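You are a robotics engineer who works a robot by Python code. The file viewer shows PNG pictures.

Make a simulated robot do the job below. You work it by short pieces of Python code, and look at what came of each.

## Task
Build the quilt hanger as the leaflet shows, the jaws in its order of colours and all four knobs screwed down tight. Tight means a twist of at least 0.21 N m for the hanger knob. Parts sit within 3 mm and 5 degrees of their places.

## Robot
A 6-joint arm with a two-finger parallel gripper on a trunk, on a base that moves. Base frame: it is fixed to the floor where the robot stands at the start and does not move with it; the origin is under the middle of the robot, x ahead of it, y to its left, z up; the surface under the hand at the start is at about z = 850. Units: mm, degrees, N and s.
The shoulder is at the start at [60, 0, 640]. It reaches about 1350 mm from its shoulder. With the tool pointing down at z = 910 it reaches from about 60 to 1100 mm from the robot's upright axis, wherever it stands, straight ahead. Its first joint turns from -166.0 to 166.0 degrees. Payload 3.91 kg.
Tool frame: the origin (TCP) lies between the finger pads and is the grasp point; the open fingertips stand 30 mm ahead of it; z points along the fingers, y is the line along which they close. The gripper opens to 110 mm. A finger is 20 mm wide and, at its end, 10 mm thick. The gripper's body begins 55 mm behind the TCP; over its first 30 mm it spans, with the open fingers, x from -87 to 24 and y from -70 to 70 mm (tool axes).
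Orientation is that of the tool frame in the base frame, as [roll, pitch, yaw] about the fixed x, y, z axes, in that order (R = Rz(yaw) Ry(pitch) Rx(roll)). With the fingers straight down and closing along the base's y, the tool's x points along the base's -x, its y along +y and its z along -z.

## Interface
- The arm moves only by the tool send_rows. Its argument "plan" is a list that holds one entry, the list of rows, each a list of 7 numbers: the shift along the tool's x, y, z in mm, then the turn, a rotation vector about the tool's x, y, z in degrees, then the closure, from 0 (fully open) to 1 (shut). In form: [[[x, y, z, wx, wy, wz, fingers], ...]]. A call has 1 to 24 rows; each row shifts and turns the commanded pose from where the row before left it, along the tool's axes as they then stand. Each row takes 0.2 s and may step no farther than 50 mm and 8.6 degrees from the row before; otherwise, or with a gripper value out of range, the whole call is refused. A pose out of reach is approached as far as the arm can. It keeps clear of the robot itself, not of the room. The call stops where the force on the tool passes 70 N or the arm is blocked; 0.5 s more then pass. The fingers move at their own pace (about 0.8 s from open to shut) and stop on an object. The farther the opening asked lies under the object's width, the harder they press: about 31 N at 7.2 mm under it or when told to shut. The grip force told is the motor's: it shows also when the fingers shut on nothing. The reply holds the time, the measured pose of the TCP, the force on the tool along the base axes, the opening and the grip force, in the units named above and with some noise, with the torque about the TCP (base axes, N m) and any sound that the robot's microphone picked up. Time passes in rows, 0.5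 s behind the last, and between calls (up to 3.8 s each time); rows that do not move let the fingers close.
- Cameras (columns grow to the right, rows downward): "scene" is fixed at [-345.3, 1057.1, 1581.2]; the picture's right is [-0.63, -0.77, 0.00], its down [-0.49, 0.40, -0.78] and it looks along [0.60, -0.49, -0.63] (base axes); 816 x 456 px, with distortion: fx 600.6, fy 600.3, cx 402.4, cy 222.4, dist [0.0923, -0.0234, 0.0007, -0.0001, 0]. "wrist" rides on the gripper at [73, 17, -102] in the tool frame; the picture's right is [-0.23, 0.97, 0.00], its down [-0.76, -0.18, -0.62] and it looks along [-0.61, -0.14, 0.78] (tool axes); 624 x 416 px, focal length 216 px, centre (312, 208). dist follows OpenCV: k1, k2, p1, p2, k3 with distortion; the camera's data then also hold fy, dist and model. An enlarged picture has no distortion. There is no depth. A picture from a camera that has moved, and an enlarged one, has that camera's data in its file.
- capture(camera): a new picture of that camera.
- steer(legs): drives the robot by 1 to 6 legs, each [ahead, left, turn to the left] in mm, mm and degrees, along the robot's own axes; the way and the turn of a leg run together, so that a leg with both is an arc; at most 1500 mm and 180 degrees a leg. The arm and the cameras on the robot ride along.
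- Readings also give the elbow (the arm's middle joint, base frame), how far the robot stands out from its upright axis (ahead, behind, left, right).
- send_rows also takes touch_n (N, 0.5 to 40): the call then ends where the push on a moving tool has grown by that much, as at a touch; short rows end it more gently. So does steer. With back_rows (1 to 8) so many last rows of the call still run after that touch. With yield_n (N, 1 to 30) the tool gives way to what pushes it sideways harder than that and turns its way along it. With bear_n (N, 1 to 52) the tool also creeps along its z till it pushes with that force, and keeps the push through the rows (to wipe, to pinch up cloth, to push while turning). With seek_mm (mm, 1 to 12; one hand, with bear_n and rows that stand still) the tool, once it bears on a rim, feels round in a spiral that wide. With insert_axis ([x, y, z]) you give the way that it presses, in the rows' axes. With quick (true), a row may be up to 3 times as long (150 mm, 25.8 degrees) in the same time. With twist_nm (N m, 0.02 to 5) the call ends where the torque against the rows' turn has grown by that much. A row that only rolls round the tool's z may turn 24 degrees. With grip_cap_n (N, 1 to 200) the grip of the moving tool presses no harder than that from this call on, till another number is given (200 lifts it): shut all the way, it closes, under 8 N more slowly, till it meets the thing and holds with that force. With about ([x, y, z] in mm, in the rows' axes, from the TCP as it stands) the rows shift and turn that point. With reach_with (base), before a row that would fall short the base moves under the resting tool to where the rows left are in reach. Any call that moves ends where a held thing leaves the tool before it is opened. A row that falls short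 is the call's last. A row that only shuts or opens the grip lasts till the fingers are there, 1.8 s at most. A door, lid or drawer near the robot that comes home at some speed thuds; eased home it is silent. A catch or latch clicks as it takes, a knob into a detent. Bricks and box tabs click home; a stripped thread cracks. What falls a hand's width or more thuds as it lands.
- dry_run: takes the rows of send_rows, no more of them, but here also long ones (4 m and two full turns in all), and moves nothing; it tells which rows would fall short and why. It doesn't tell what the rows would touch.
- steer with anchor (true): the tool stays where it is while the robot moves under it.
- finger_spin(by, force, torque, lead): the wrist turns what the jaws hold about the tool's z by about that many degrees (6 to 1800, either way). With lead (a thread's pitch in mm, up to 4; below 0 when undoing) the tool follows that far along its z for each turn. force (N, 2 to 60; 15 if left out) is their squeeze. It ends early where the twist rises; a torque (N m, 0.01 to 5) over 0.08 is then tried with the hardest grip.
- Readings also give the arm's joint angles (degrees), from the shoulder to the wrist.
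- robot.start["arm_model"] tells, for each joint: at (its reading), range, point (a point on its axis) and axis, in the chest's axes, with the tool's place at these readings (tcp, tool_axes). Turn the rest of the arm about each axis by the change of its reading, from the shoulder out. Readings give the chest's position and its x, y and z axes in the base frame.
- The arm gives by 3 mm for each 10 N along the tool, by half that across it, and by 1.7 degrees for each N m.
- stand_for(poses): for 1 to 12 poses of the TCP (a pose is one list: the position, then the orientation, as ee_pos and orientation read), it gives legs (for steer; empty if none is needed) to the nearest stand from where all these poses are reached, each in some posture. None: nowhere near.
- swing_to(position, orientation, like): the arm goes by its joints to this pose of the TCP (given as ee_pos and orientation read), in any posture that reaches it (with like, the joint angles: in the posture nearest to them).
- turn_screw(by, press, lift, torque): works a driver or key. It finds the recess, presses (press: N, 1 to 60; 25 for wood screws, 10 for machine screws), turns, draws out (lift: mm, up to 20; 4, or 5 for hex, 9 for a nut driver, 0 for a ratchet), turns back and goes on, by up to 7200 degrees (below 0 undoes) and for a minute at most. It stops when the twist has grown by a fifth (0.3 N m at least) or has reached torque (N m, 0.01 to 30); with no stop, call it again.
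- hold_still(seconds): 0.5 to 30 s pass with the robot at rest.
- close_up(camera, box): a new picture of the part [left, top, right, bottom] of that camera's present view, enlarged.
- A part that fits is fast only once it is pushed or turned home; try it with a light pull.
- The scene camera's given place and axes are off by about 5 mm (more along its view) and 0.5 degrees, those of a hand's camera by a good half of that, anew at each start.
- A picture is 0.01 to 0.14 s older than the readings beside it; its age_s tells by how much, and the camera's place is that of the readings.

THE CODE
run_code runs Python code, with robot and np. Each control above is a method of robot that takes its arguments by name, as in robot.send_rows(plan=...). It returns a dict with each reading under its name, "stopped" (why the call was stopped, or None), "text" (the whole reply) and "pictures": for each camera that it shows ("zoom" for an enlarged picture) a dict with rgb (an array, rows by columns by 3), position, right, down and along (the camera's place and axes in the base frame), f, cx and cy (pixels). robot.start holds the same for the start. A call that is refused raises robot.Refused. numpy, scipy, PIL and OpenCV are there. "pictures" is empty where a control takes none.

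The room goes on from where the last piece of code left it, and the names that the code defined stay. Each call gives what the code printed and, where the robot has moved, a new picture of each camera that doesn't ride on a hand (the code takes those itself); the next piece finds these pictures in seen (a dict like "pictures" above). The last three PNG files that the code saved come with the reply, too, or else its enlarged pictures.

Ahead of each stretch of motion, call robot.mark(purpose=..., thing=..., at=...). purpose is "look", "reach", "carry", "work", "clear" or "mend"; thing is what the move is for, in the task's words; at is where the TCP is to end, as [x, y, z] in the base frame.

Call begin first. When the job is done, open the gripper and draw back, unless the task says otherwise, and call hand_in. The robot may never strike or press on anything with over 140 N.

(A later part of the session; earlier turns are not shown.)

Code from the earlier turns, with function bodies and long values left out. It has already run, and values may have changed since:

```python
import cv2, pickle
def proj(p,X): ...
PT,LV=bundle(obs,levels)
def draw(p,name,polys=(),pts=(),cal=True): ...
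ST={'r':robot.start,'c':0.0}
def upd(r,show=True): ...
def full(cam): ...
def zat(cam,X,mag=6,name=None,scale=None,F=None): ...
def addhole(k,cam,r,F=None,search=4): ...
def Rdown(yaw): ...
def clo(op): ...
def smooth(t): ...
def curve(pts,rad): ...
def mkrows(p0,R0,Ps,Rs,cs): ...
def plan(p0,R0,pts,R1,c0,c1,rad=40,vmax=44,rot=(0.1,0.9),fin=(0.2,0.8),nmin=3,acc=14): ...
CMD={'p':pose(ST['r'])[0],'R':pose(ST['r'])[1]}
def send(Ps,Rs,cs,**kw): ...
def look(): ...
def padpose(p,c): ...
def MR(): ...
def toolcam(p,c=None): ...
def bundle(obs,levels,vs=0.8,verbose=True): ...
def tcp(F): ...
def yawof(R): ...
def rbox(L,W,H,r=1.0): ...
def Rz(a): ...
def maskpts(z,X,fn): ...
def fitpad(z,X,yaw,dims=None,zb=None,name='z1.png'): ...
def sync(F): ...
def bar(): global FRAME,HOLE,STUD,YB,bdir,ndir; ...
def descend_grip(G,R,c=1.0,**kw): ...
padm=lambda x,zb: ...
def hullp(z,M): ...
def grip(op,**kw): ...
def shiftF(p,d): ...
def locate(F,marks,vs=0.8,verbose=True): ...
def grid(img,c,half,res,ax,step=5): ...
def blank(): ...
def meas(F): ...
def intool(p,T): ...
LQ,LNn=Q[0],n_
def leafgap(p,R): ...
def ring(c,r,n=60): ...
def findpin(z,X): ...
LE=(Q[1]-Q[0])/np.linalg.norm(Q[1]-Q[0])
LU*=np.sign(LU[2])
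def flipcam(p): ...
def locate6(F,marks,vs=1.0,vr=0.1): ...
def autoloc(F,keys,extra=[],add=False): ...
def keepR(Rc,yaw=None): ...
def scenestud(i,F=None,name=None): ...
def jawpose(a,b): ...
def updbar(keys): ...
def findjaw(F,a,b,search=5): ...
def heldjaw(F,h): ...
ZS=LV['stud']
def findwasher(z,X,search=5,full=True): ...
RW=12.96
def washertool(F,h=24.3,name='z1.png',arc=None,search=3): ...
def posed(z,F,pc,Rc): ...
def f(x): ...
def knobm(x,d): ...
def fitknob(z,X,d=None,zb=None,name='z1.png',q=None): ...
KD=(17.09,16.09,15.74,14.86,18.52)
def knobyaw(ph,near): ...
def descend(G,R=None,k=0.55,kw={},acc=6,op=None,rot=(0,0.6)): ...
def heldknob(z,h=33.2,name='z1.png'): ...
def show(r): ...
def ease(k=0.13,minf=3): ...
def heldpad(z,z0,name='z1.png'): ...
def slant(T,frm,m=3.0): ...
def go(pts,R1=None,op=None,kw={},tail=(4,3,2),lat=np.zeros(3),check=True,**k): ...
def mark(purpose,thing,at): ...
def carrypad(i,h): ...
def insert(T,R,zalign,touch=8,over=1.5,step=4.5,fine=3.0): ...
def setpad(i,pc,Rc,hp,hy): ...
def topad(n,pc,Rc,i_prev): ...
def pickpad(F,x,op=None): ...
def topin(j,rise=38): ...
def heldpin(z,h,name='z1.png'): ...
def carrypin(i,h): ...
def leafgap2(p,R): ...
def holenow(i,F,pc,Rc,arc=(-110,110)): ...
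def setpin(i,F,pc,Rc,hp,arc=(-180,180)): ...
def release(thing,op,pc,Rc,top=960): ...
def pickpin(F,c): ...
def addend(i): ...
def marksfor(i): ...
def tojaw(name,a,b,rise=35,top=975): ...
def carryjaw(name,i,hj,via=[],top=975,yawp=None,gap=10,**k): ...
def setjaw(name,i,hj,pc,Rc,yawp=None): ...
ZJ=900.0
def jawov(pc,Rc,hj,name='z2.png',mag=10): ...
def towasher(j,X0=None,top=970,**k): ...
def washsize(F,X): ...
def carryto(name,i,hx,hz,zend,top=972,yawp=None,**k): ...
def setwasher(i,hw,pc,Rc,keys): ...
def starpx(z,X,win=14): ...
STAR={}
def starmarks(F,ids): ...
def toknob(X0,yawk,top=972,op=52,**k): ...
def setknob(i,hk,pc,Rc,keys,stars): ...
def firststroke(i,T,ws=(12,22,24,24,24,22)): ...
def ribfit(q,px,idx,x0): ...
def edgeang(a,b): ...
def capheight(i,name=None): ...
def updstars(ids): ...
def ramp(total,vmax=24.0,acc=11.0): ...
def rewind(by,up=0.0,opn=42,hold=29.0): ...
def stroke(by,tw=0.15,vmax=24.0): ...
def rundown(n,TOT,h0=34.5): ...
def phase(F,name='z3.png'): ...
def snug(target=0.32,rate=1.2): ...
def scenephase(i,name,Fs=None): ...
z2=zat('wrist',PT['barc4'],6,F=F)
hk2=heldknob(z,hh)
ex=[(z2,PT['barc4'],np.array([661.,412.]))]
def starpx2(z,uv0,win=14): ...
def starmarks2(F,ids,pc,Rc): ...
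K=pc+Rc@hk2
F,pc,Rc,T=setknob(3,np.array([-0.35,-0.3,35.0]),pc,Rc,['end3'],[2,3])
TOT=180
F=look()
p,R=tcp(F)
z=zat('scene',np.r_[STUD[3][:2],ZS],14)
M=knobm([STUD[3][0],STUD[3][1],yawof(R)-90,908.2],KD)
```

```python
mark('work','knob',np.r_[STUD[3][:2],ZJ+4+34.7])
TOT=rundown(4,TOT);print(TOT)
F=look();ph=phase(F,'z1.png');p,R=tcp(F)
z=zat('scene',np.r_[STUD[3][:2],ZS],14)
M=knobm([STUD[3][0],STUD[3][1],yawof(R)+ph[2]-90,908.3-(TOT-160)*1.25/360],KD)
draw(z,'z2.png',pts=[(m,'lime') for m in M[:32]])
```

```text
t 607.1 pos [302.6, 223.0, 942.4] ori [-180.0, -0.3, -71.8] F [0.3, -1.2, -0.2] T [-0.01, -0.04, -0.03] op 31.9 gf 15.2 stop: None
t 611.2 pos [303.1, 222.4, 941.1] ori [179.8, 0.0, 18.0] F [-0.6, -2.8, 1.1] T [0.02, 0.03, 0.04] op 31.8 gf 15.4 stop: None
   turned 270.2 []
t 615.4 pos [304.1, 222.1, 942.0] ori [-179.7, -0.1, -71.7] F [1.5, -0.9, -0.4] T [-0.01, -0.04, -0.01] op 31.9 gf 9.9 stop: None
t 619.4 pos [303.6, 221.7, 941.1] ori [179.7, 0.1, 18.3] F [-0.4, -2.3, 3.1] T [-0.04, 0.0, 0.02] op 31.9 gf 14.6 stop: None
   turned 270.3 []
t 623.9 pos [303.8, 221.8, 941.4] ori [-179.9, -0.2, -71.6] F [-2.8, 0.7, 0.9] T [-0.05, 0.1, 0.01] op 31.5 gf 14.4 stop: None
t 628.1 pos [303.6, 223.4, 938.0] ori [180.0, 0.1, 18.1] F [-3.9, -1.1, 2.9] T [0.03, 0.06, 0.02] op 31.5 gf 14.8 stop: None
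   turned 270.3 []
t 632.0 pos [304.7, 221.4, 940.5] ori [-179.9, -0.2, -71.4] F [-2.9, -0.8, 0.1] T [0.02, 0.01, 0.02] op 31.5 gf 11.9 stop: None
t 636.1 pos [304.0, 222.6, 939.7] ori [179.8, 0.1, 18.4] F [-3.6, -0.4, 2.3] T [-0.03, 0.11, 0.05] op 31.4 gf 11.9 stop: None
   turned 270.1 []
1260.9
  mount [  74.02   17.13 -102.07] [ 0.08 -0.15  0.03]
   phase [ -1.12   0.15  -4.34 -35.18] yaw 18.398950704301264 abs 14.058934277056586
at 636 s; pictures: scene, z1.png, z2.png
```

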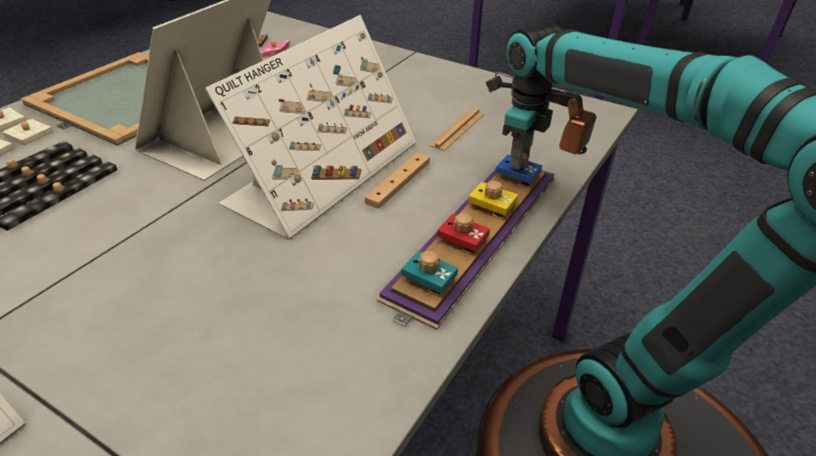

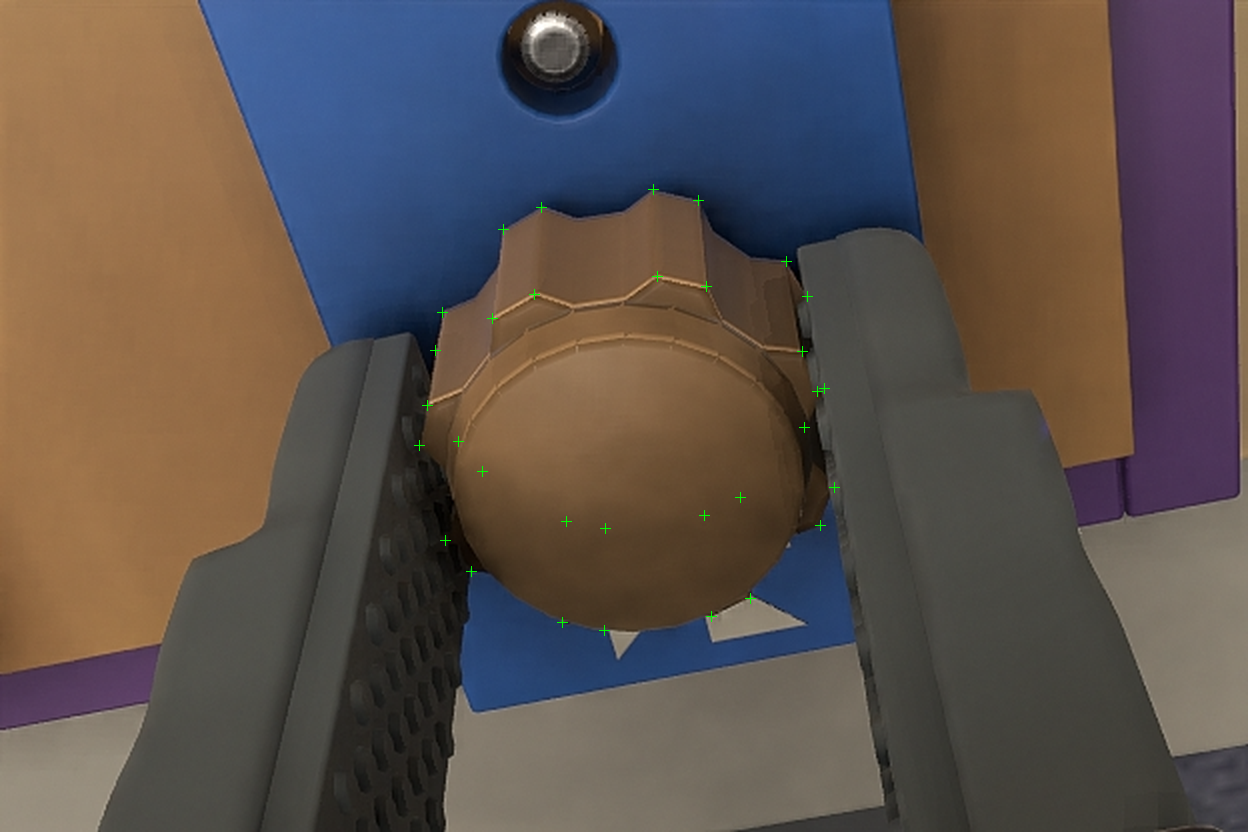

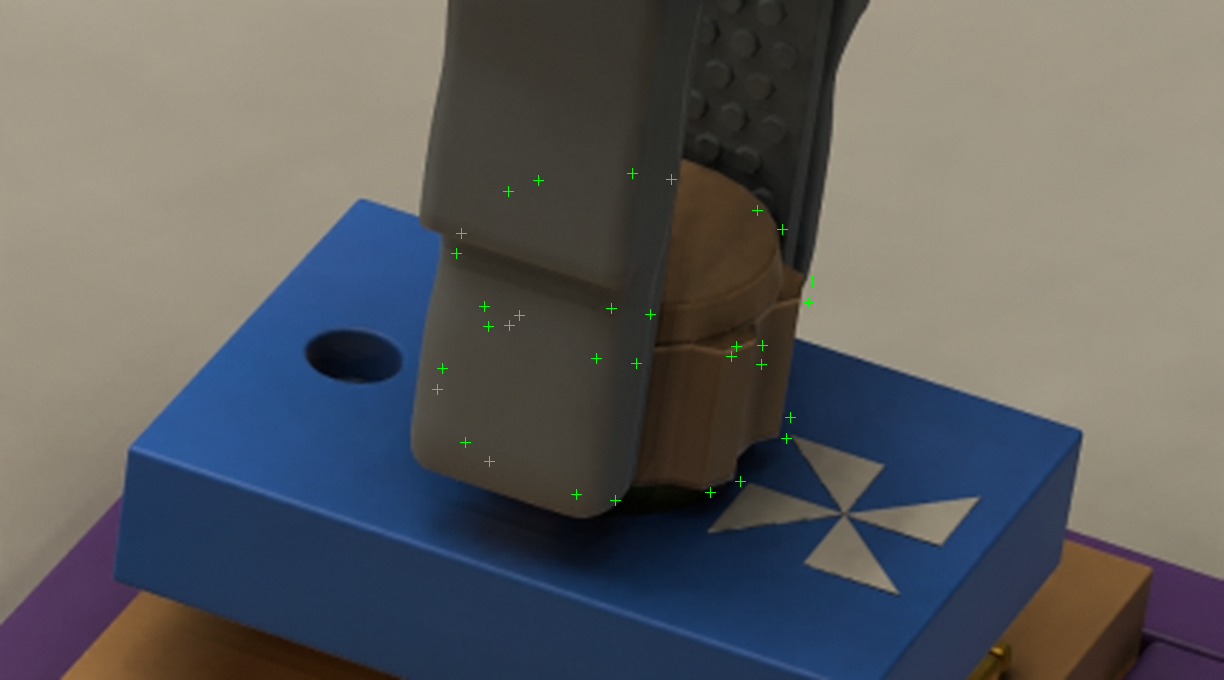

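```python
r=rewind(270,up=0.5,hold=27.6)
y0=r['joint angles'][-1]
ws=[11,20,22,22,20,16,13,10]+[8]*16
rows=[[0,0,0,0,0,float(a),float(ST['c'])] for a in ws]
r=upd(robot.send_rows(plan=[rows],bear_n=2.5,twist_nm=0.11));d=r['joint angles'][-1]-y0;TOT+=d;print(d,TOT)
F=look();ph=phase(F,'z1.png')
```

```text
t 639.9 pos [303.9, 222.2, 939.3] ori [-179.8, -0.1, -71.6] F [-2.6, 0.9, 0.2] T [-0.01, 0.03, 0.02] op 31.4 gf 12.1 stop: None
t 643.6 pos [304.2, 223.1, 938.7] ori [-179.9, 0.0, 119.7] F [-2.4, -1.0, 0.2] T [-0.02, -0.05, -0.07] op 31.3 gf 14.6 stop: stopped in row 13: the torque grew by the amount asked; the commanded pose is now the measured one
169.0 1429.9
  mount [  73.53   17.24 -102.23] [-0.18 -0.15  0.15]
   phase [ -1.76   0.25  -5.53 -35.49] yaw 119.58548213977878 abs 24.059792450617692
at 644 s; pictures: scene, z1.png
```

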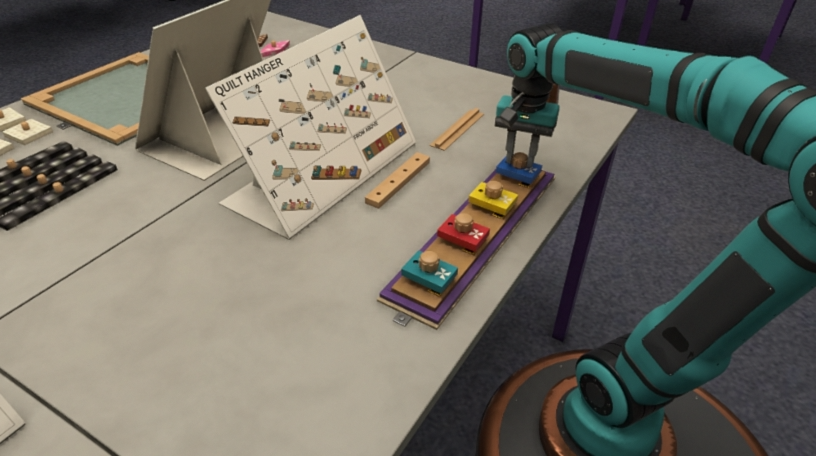

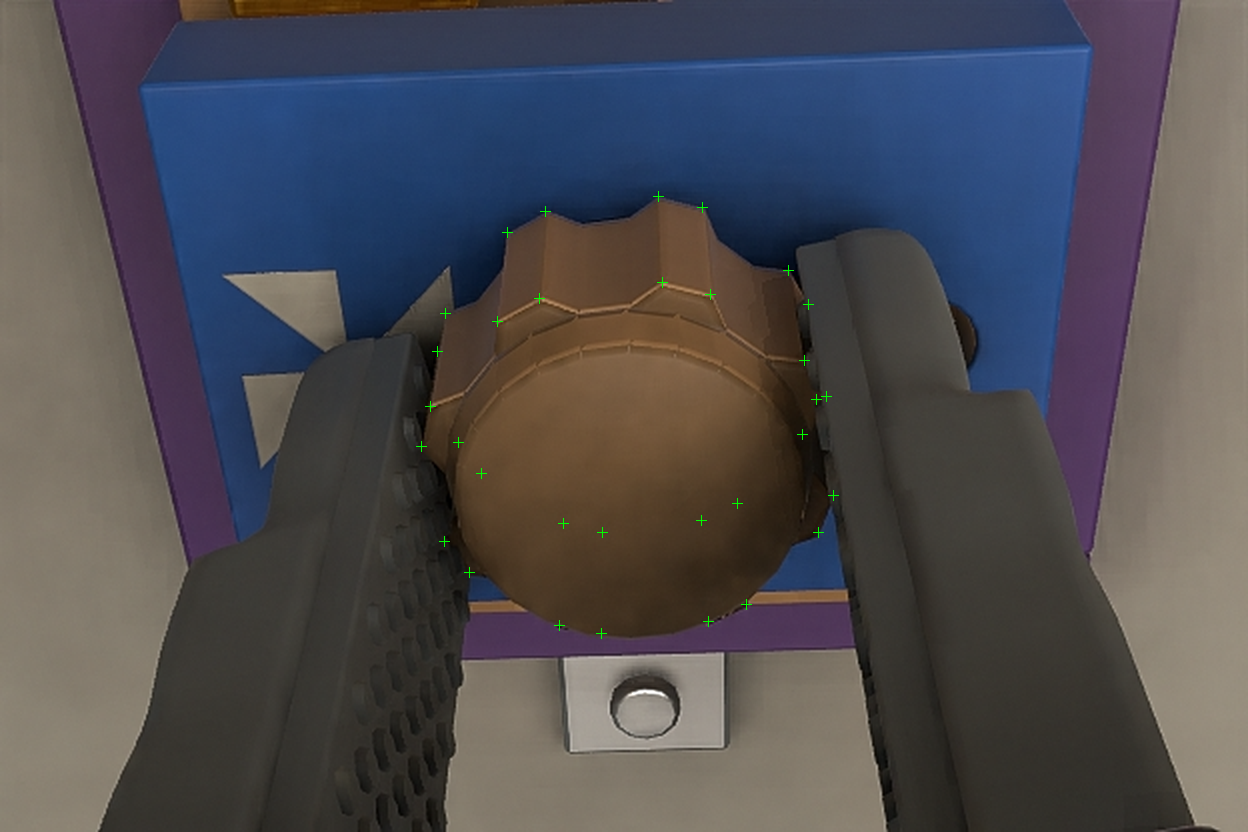

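```python
r=snug(target=0.37,rate=1.38)
F=look();ph1=phase(F,'z1.png');print(r['ft_torque'])
```

```text
t 644.2 pos [304.2, 223.1, 938.7] ori [-179.9, 0.1, 119.4] F [-1.6, -2.8, 0.0] T [0.01, -0.03, 0.08] op 31.1 gf 30.2 stop: None
t 651.4 pos [304.3, 223.0, 938.6] ori [179.9, 0.1, 86.9] F [-2.6, 2.6, -0.3] T [0.0, -0.17, 0.4] op 31.1 gf 30.9 stop: None
start torque 0.08 rolled 32.4 []
  mount [  73.45   17.12 -102.1 ] [-0.05 -0.01  0.2 ]
   phase [ -1.31   0.02  -5.11 -34.27] yaw 86.73437913598455 abs 36.62772168264944
[0.0, -0.17, 0.4]
at 651 s; pictures: scene, z1.png
```

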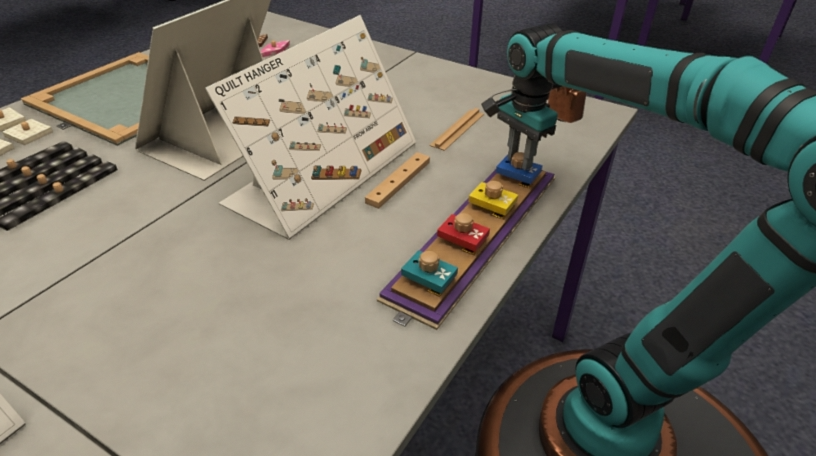

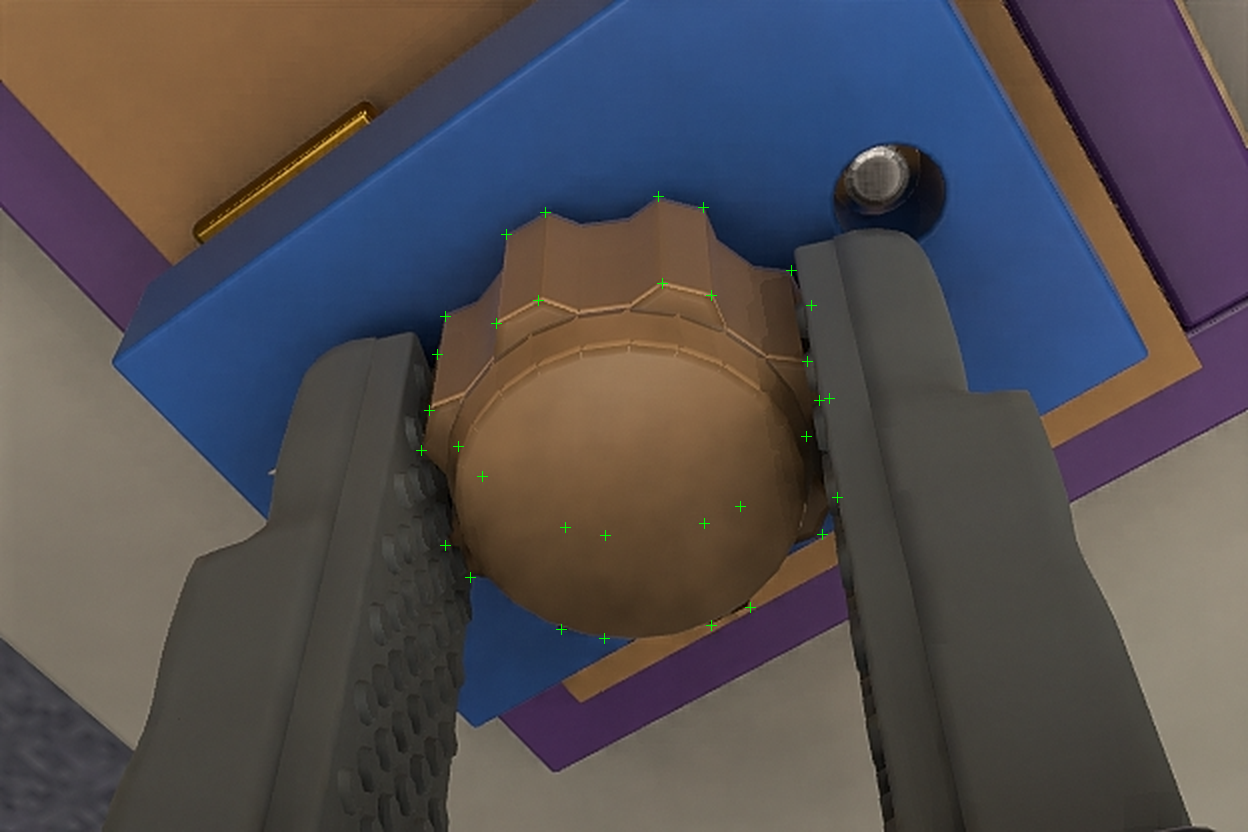

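```python
pc,Rc=meas(F)
release('knob',52,pc,Rc,top=1060)
Ps,Rs,cs=plan(CMD['p'],CMD['R'],[np.r_[pc[:2],1000],np.r_[pc[:2],1060]],CMD['R'],ST['c'],clo(90),rad=5,fin=(0.35,0.9),acc=12)
r=send(Ps,Rs,cs)
k=[scenephase(i,'z3.png') for i in range(4)]
zat('scene',np.r_[(STUD[1][:2]+STUD[2][:2])/2,ZJ-10],2.4,'z1.png',scale=2)
zat('scene',LQ+200*LE+140*LU,2.2,'z2.png',scale=2)
```

```text
t 651.9 pos [304.0, 221.1, 937.4] ori [179.9, 0.1, 86.3] F [-0.2, -0.1, 0.0] T [0.01, 0.0, 0.03] op 52.1 gf 0.1 stop: None
  rows 1 meas-cmd [-0.15 -2.28 -1.05] [-0.05 -0.1  -0.43]
   ['mean force: [-0.71, 1.25, 0.24]', "joints allow a turn about the tool's z of: [80.0, -250.0]"]
t 653.8 pos [303.9, 223.0, 1060.3] ori [180.0, 0.2, 86.2] F [0.9, -0.6, -0.3] T [0.0, -0.01, 0.01] op 90.2 gf 0.1 stop: None
  rows 7 meas-cmd [-0.25 -0.38  0.3 ] [-0.14  0.01 -0.53]
   ["joints allow a turn about the tool's z of: [80.0, -250.0]"]
0 [0.32 0.02] phase 37.81089196103081
1 [ 0.66 -0.18] phase 41.13981312166564
2 [ 0.58 -0.07] phase 35.392486301454056
3 [ 0.84 -0.15] phase 35.92806765492587
at 654 s; pictures: scene, z3.png, z1.png, z2.png
```

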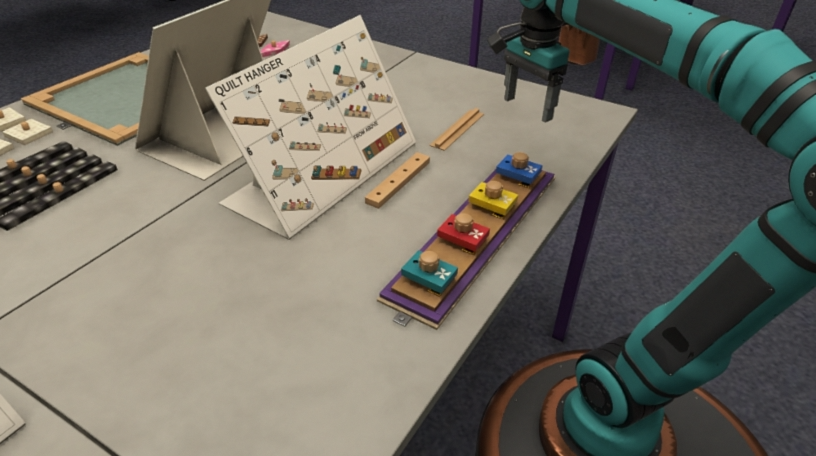

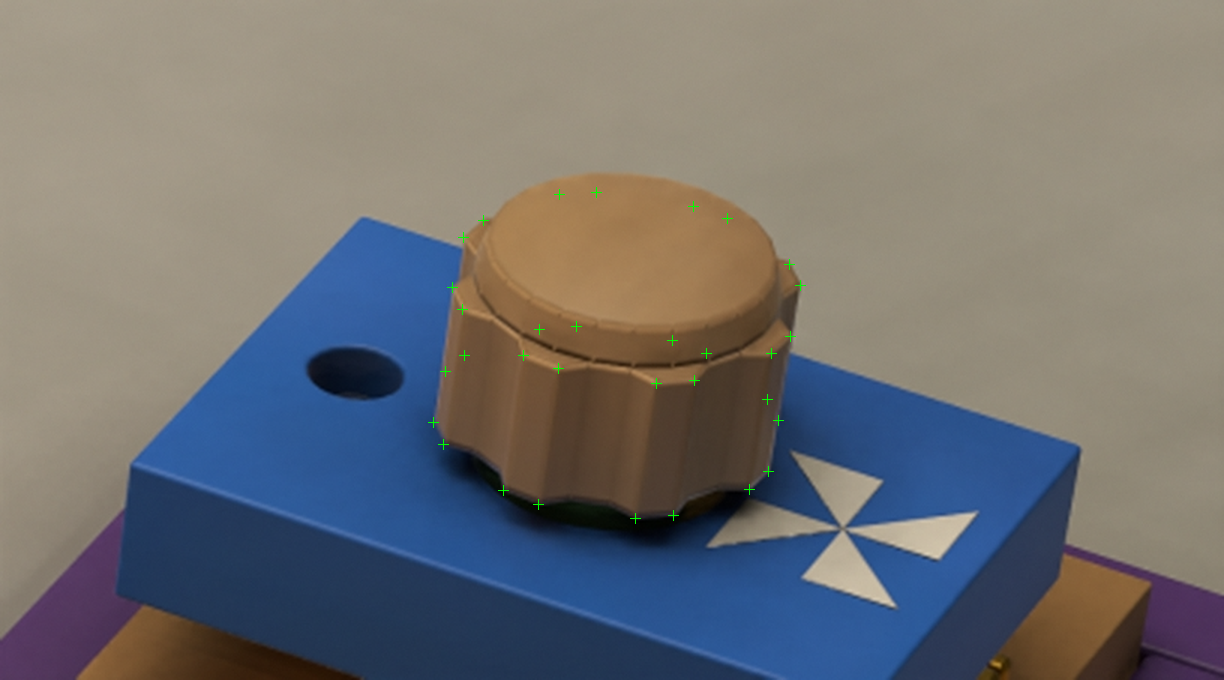

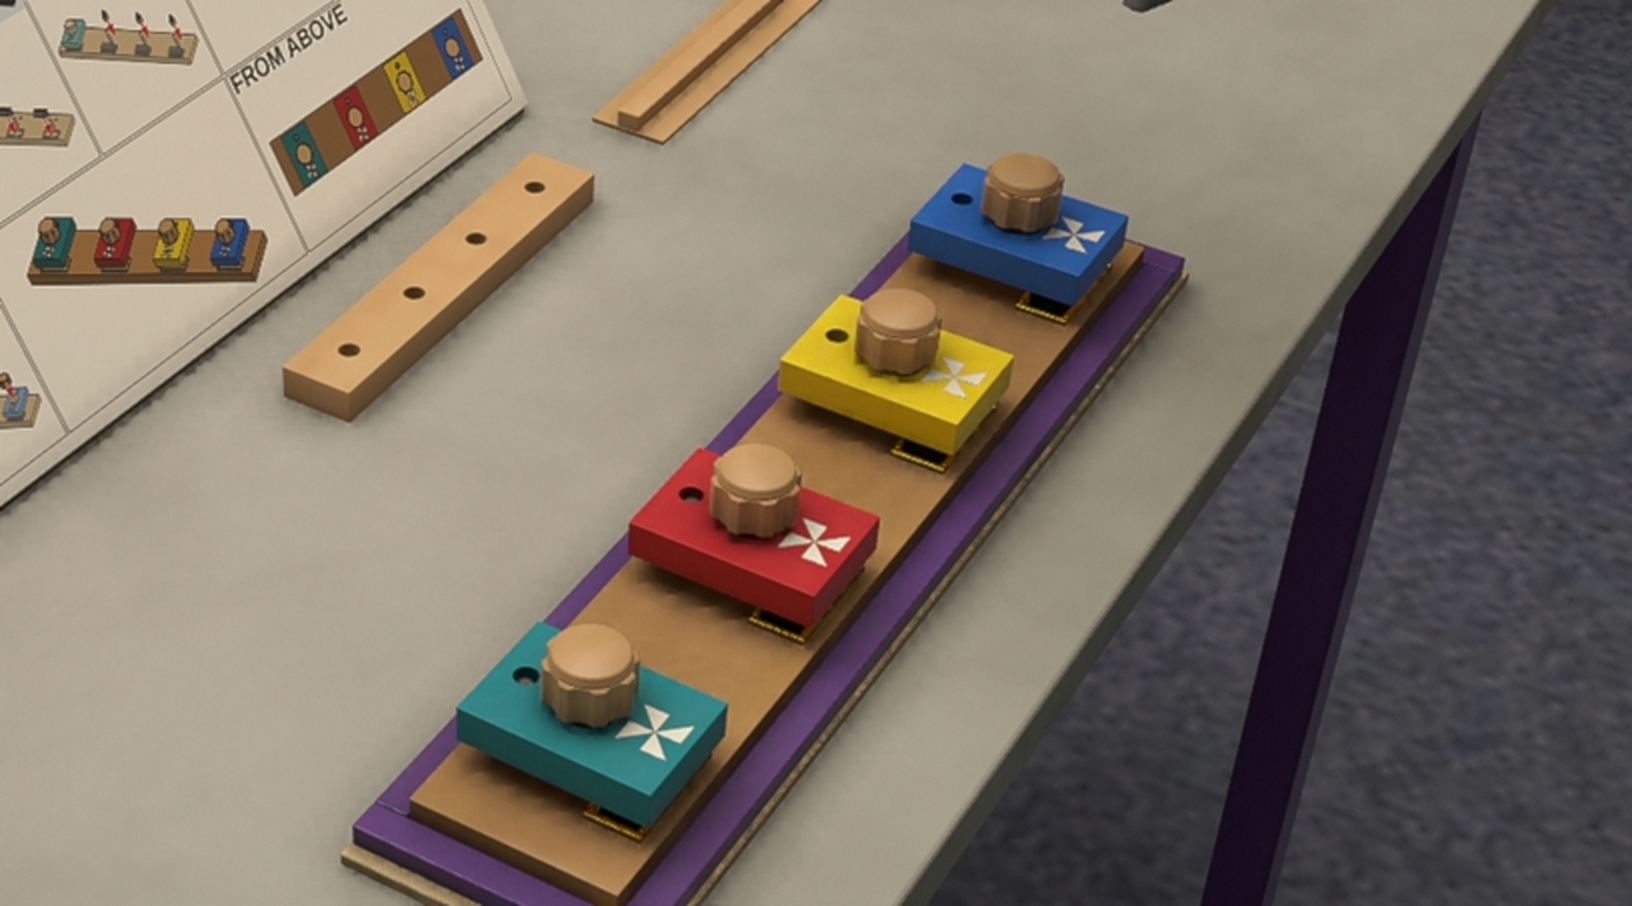

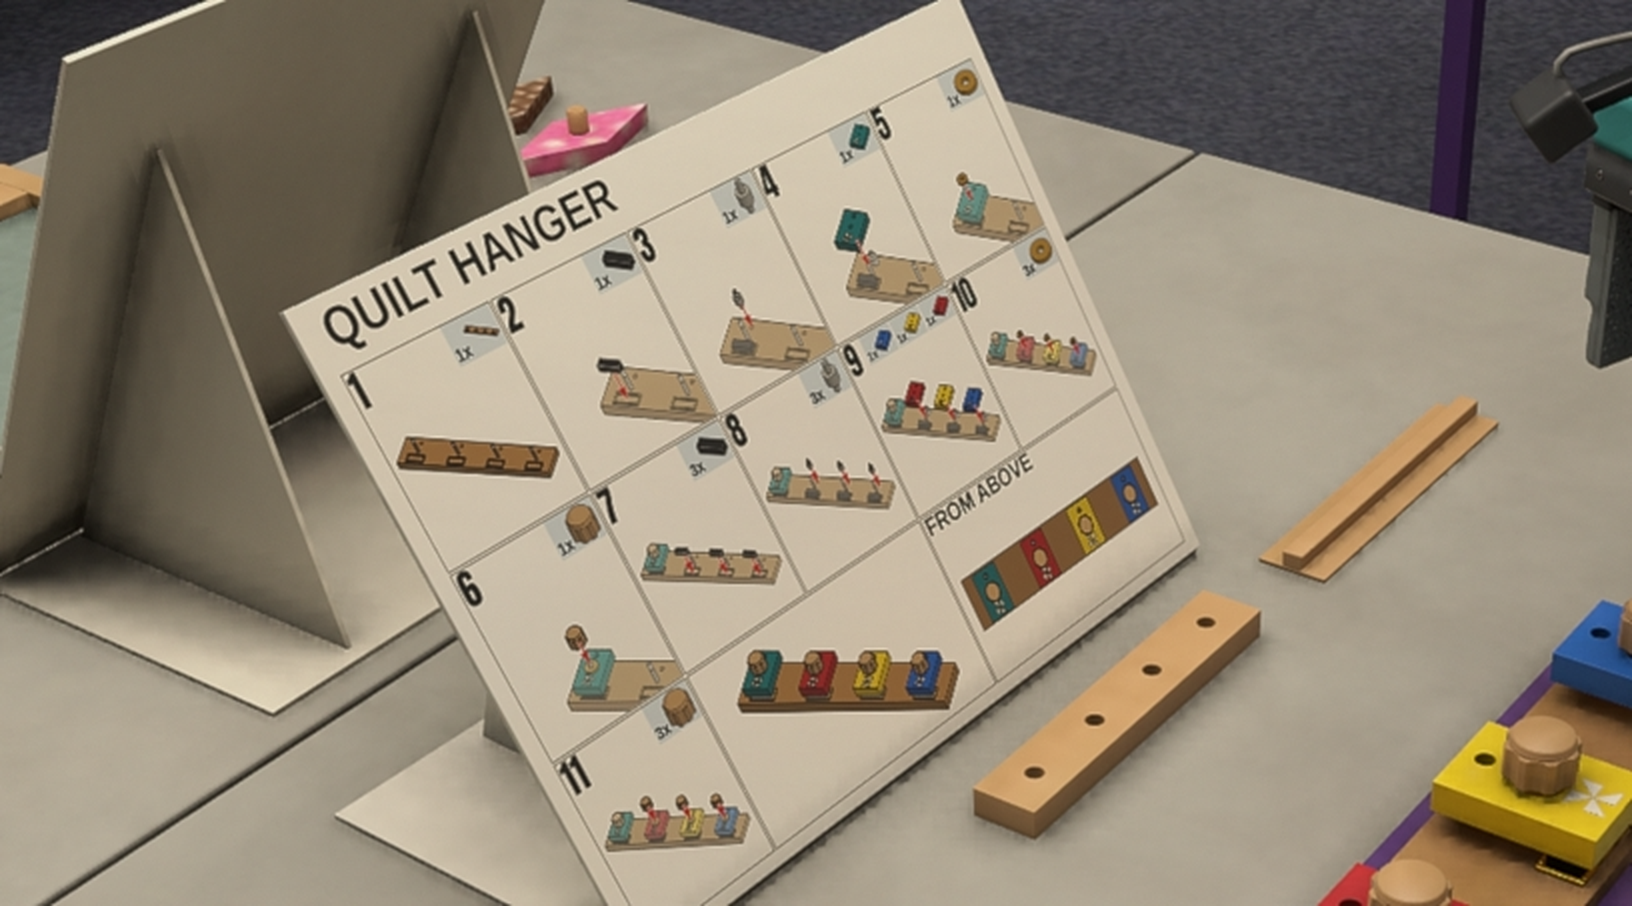

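```python
for i in range(4): addend(i)
updstars(range(4))
ax=k[0][:2]-k[3][:2];ax/=np.linalg.norm(ax);n_=np.array([ax[1],-ax[0]])
for i in range(4):
    e=PT['end%d'%(i+1)][:2];s_=STAR[i][:2];d=e-s_
    print(i+1,'centre off stud',((e+s_)/2-k[i][:2]).round(2),'angle',np.degrees(np.arctan2(d@ax,d@n_)).round(2))
```

```text
end1 [-0.48  0.2   0.  ] 4.8304309960600955 0.03958575992994762
end2 [0.08 0.81 0.  ] 4.800475037143608 0.03675597046879853
end3 [ 0.83 -0.34  0.  ] 4.758309917011567 0.03833309034082699
end4 [1.23 0.14 0.  ] 4.751313680467276 0.03959489415341677
star 0 [ 0.47 -0.1   0.  ]
star 1 [ 0.57 -0.06  0.  ]
star 2 [0.62 0.04 0.  ]
star 3 [ 0.82 -0.16  0.  ]
1 centre off stud [-0.75  0.24] angle -0.15
2 centre off stud [-0.38  0.78] angle 0.52
3 centre off stud [ 0.42 -0.46] angle 0.44
4 centre off stud [ 0.7  -0.14] angle 1.03
at 654 s; pictures: 1148_zoom.png, 1150_zoom.png, 1152_zoom.png
```

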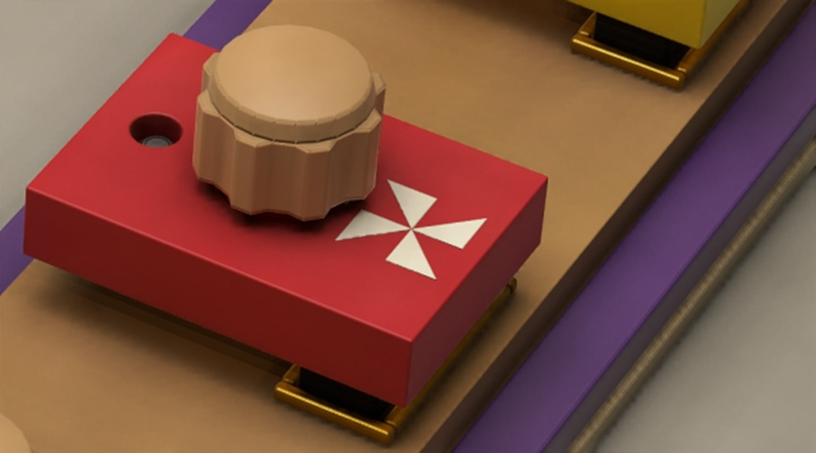

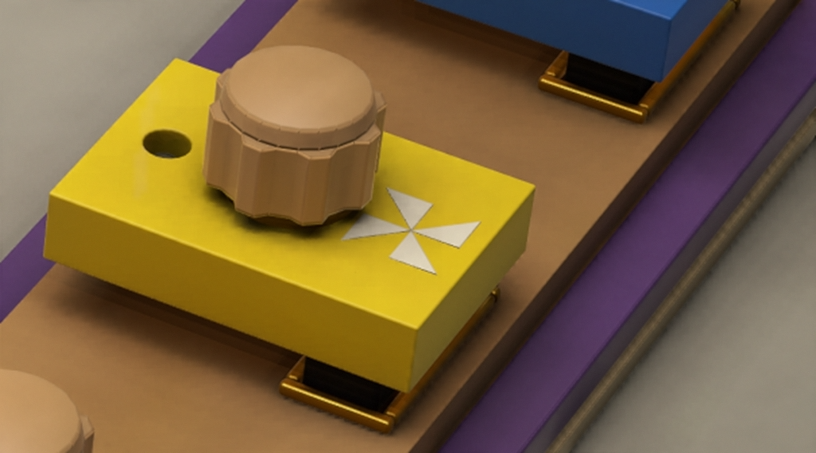

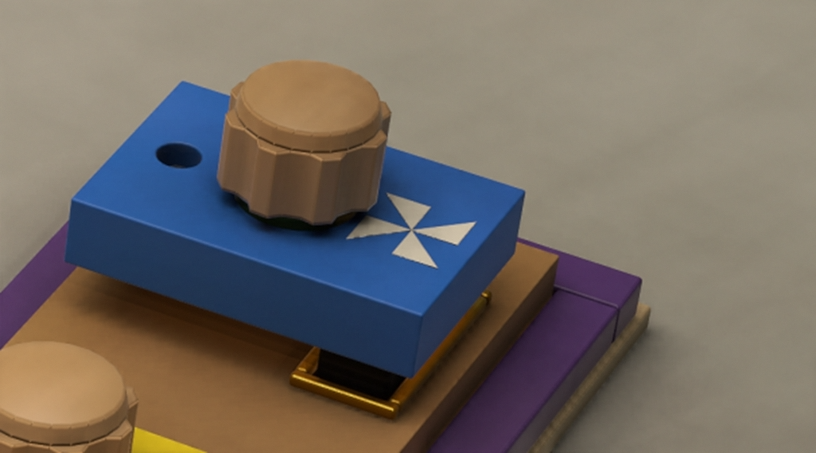

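Request:
hand_in()

```text
Handed in.
```

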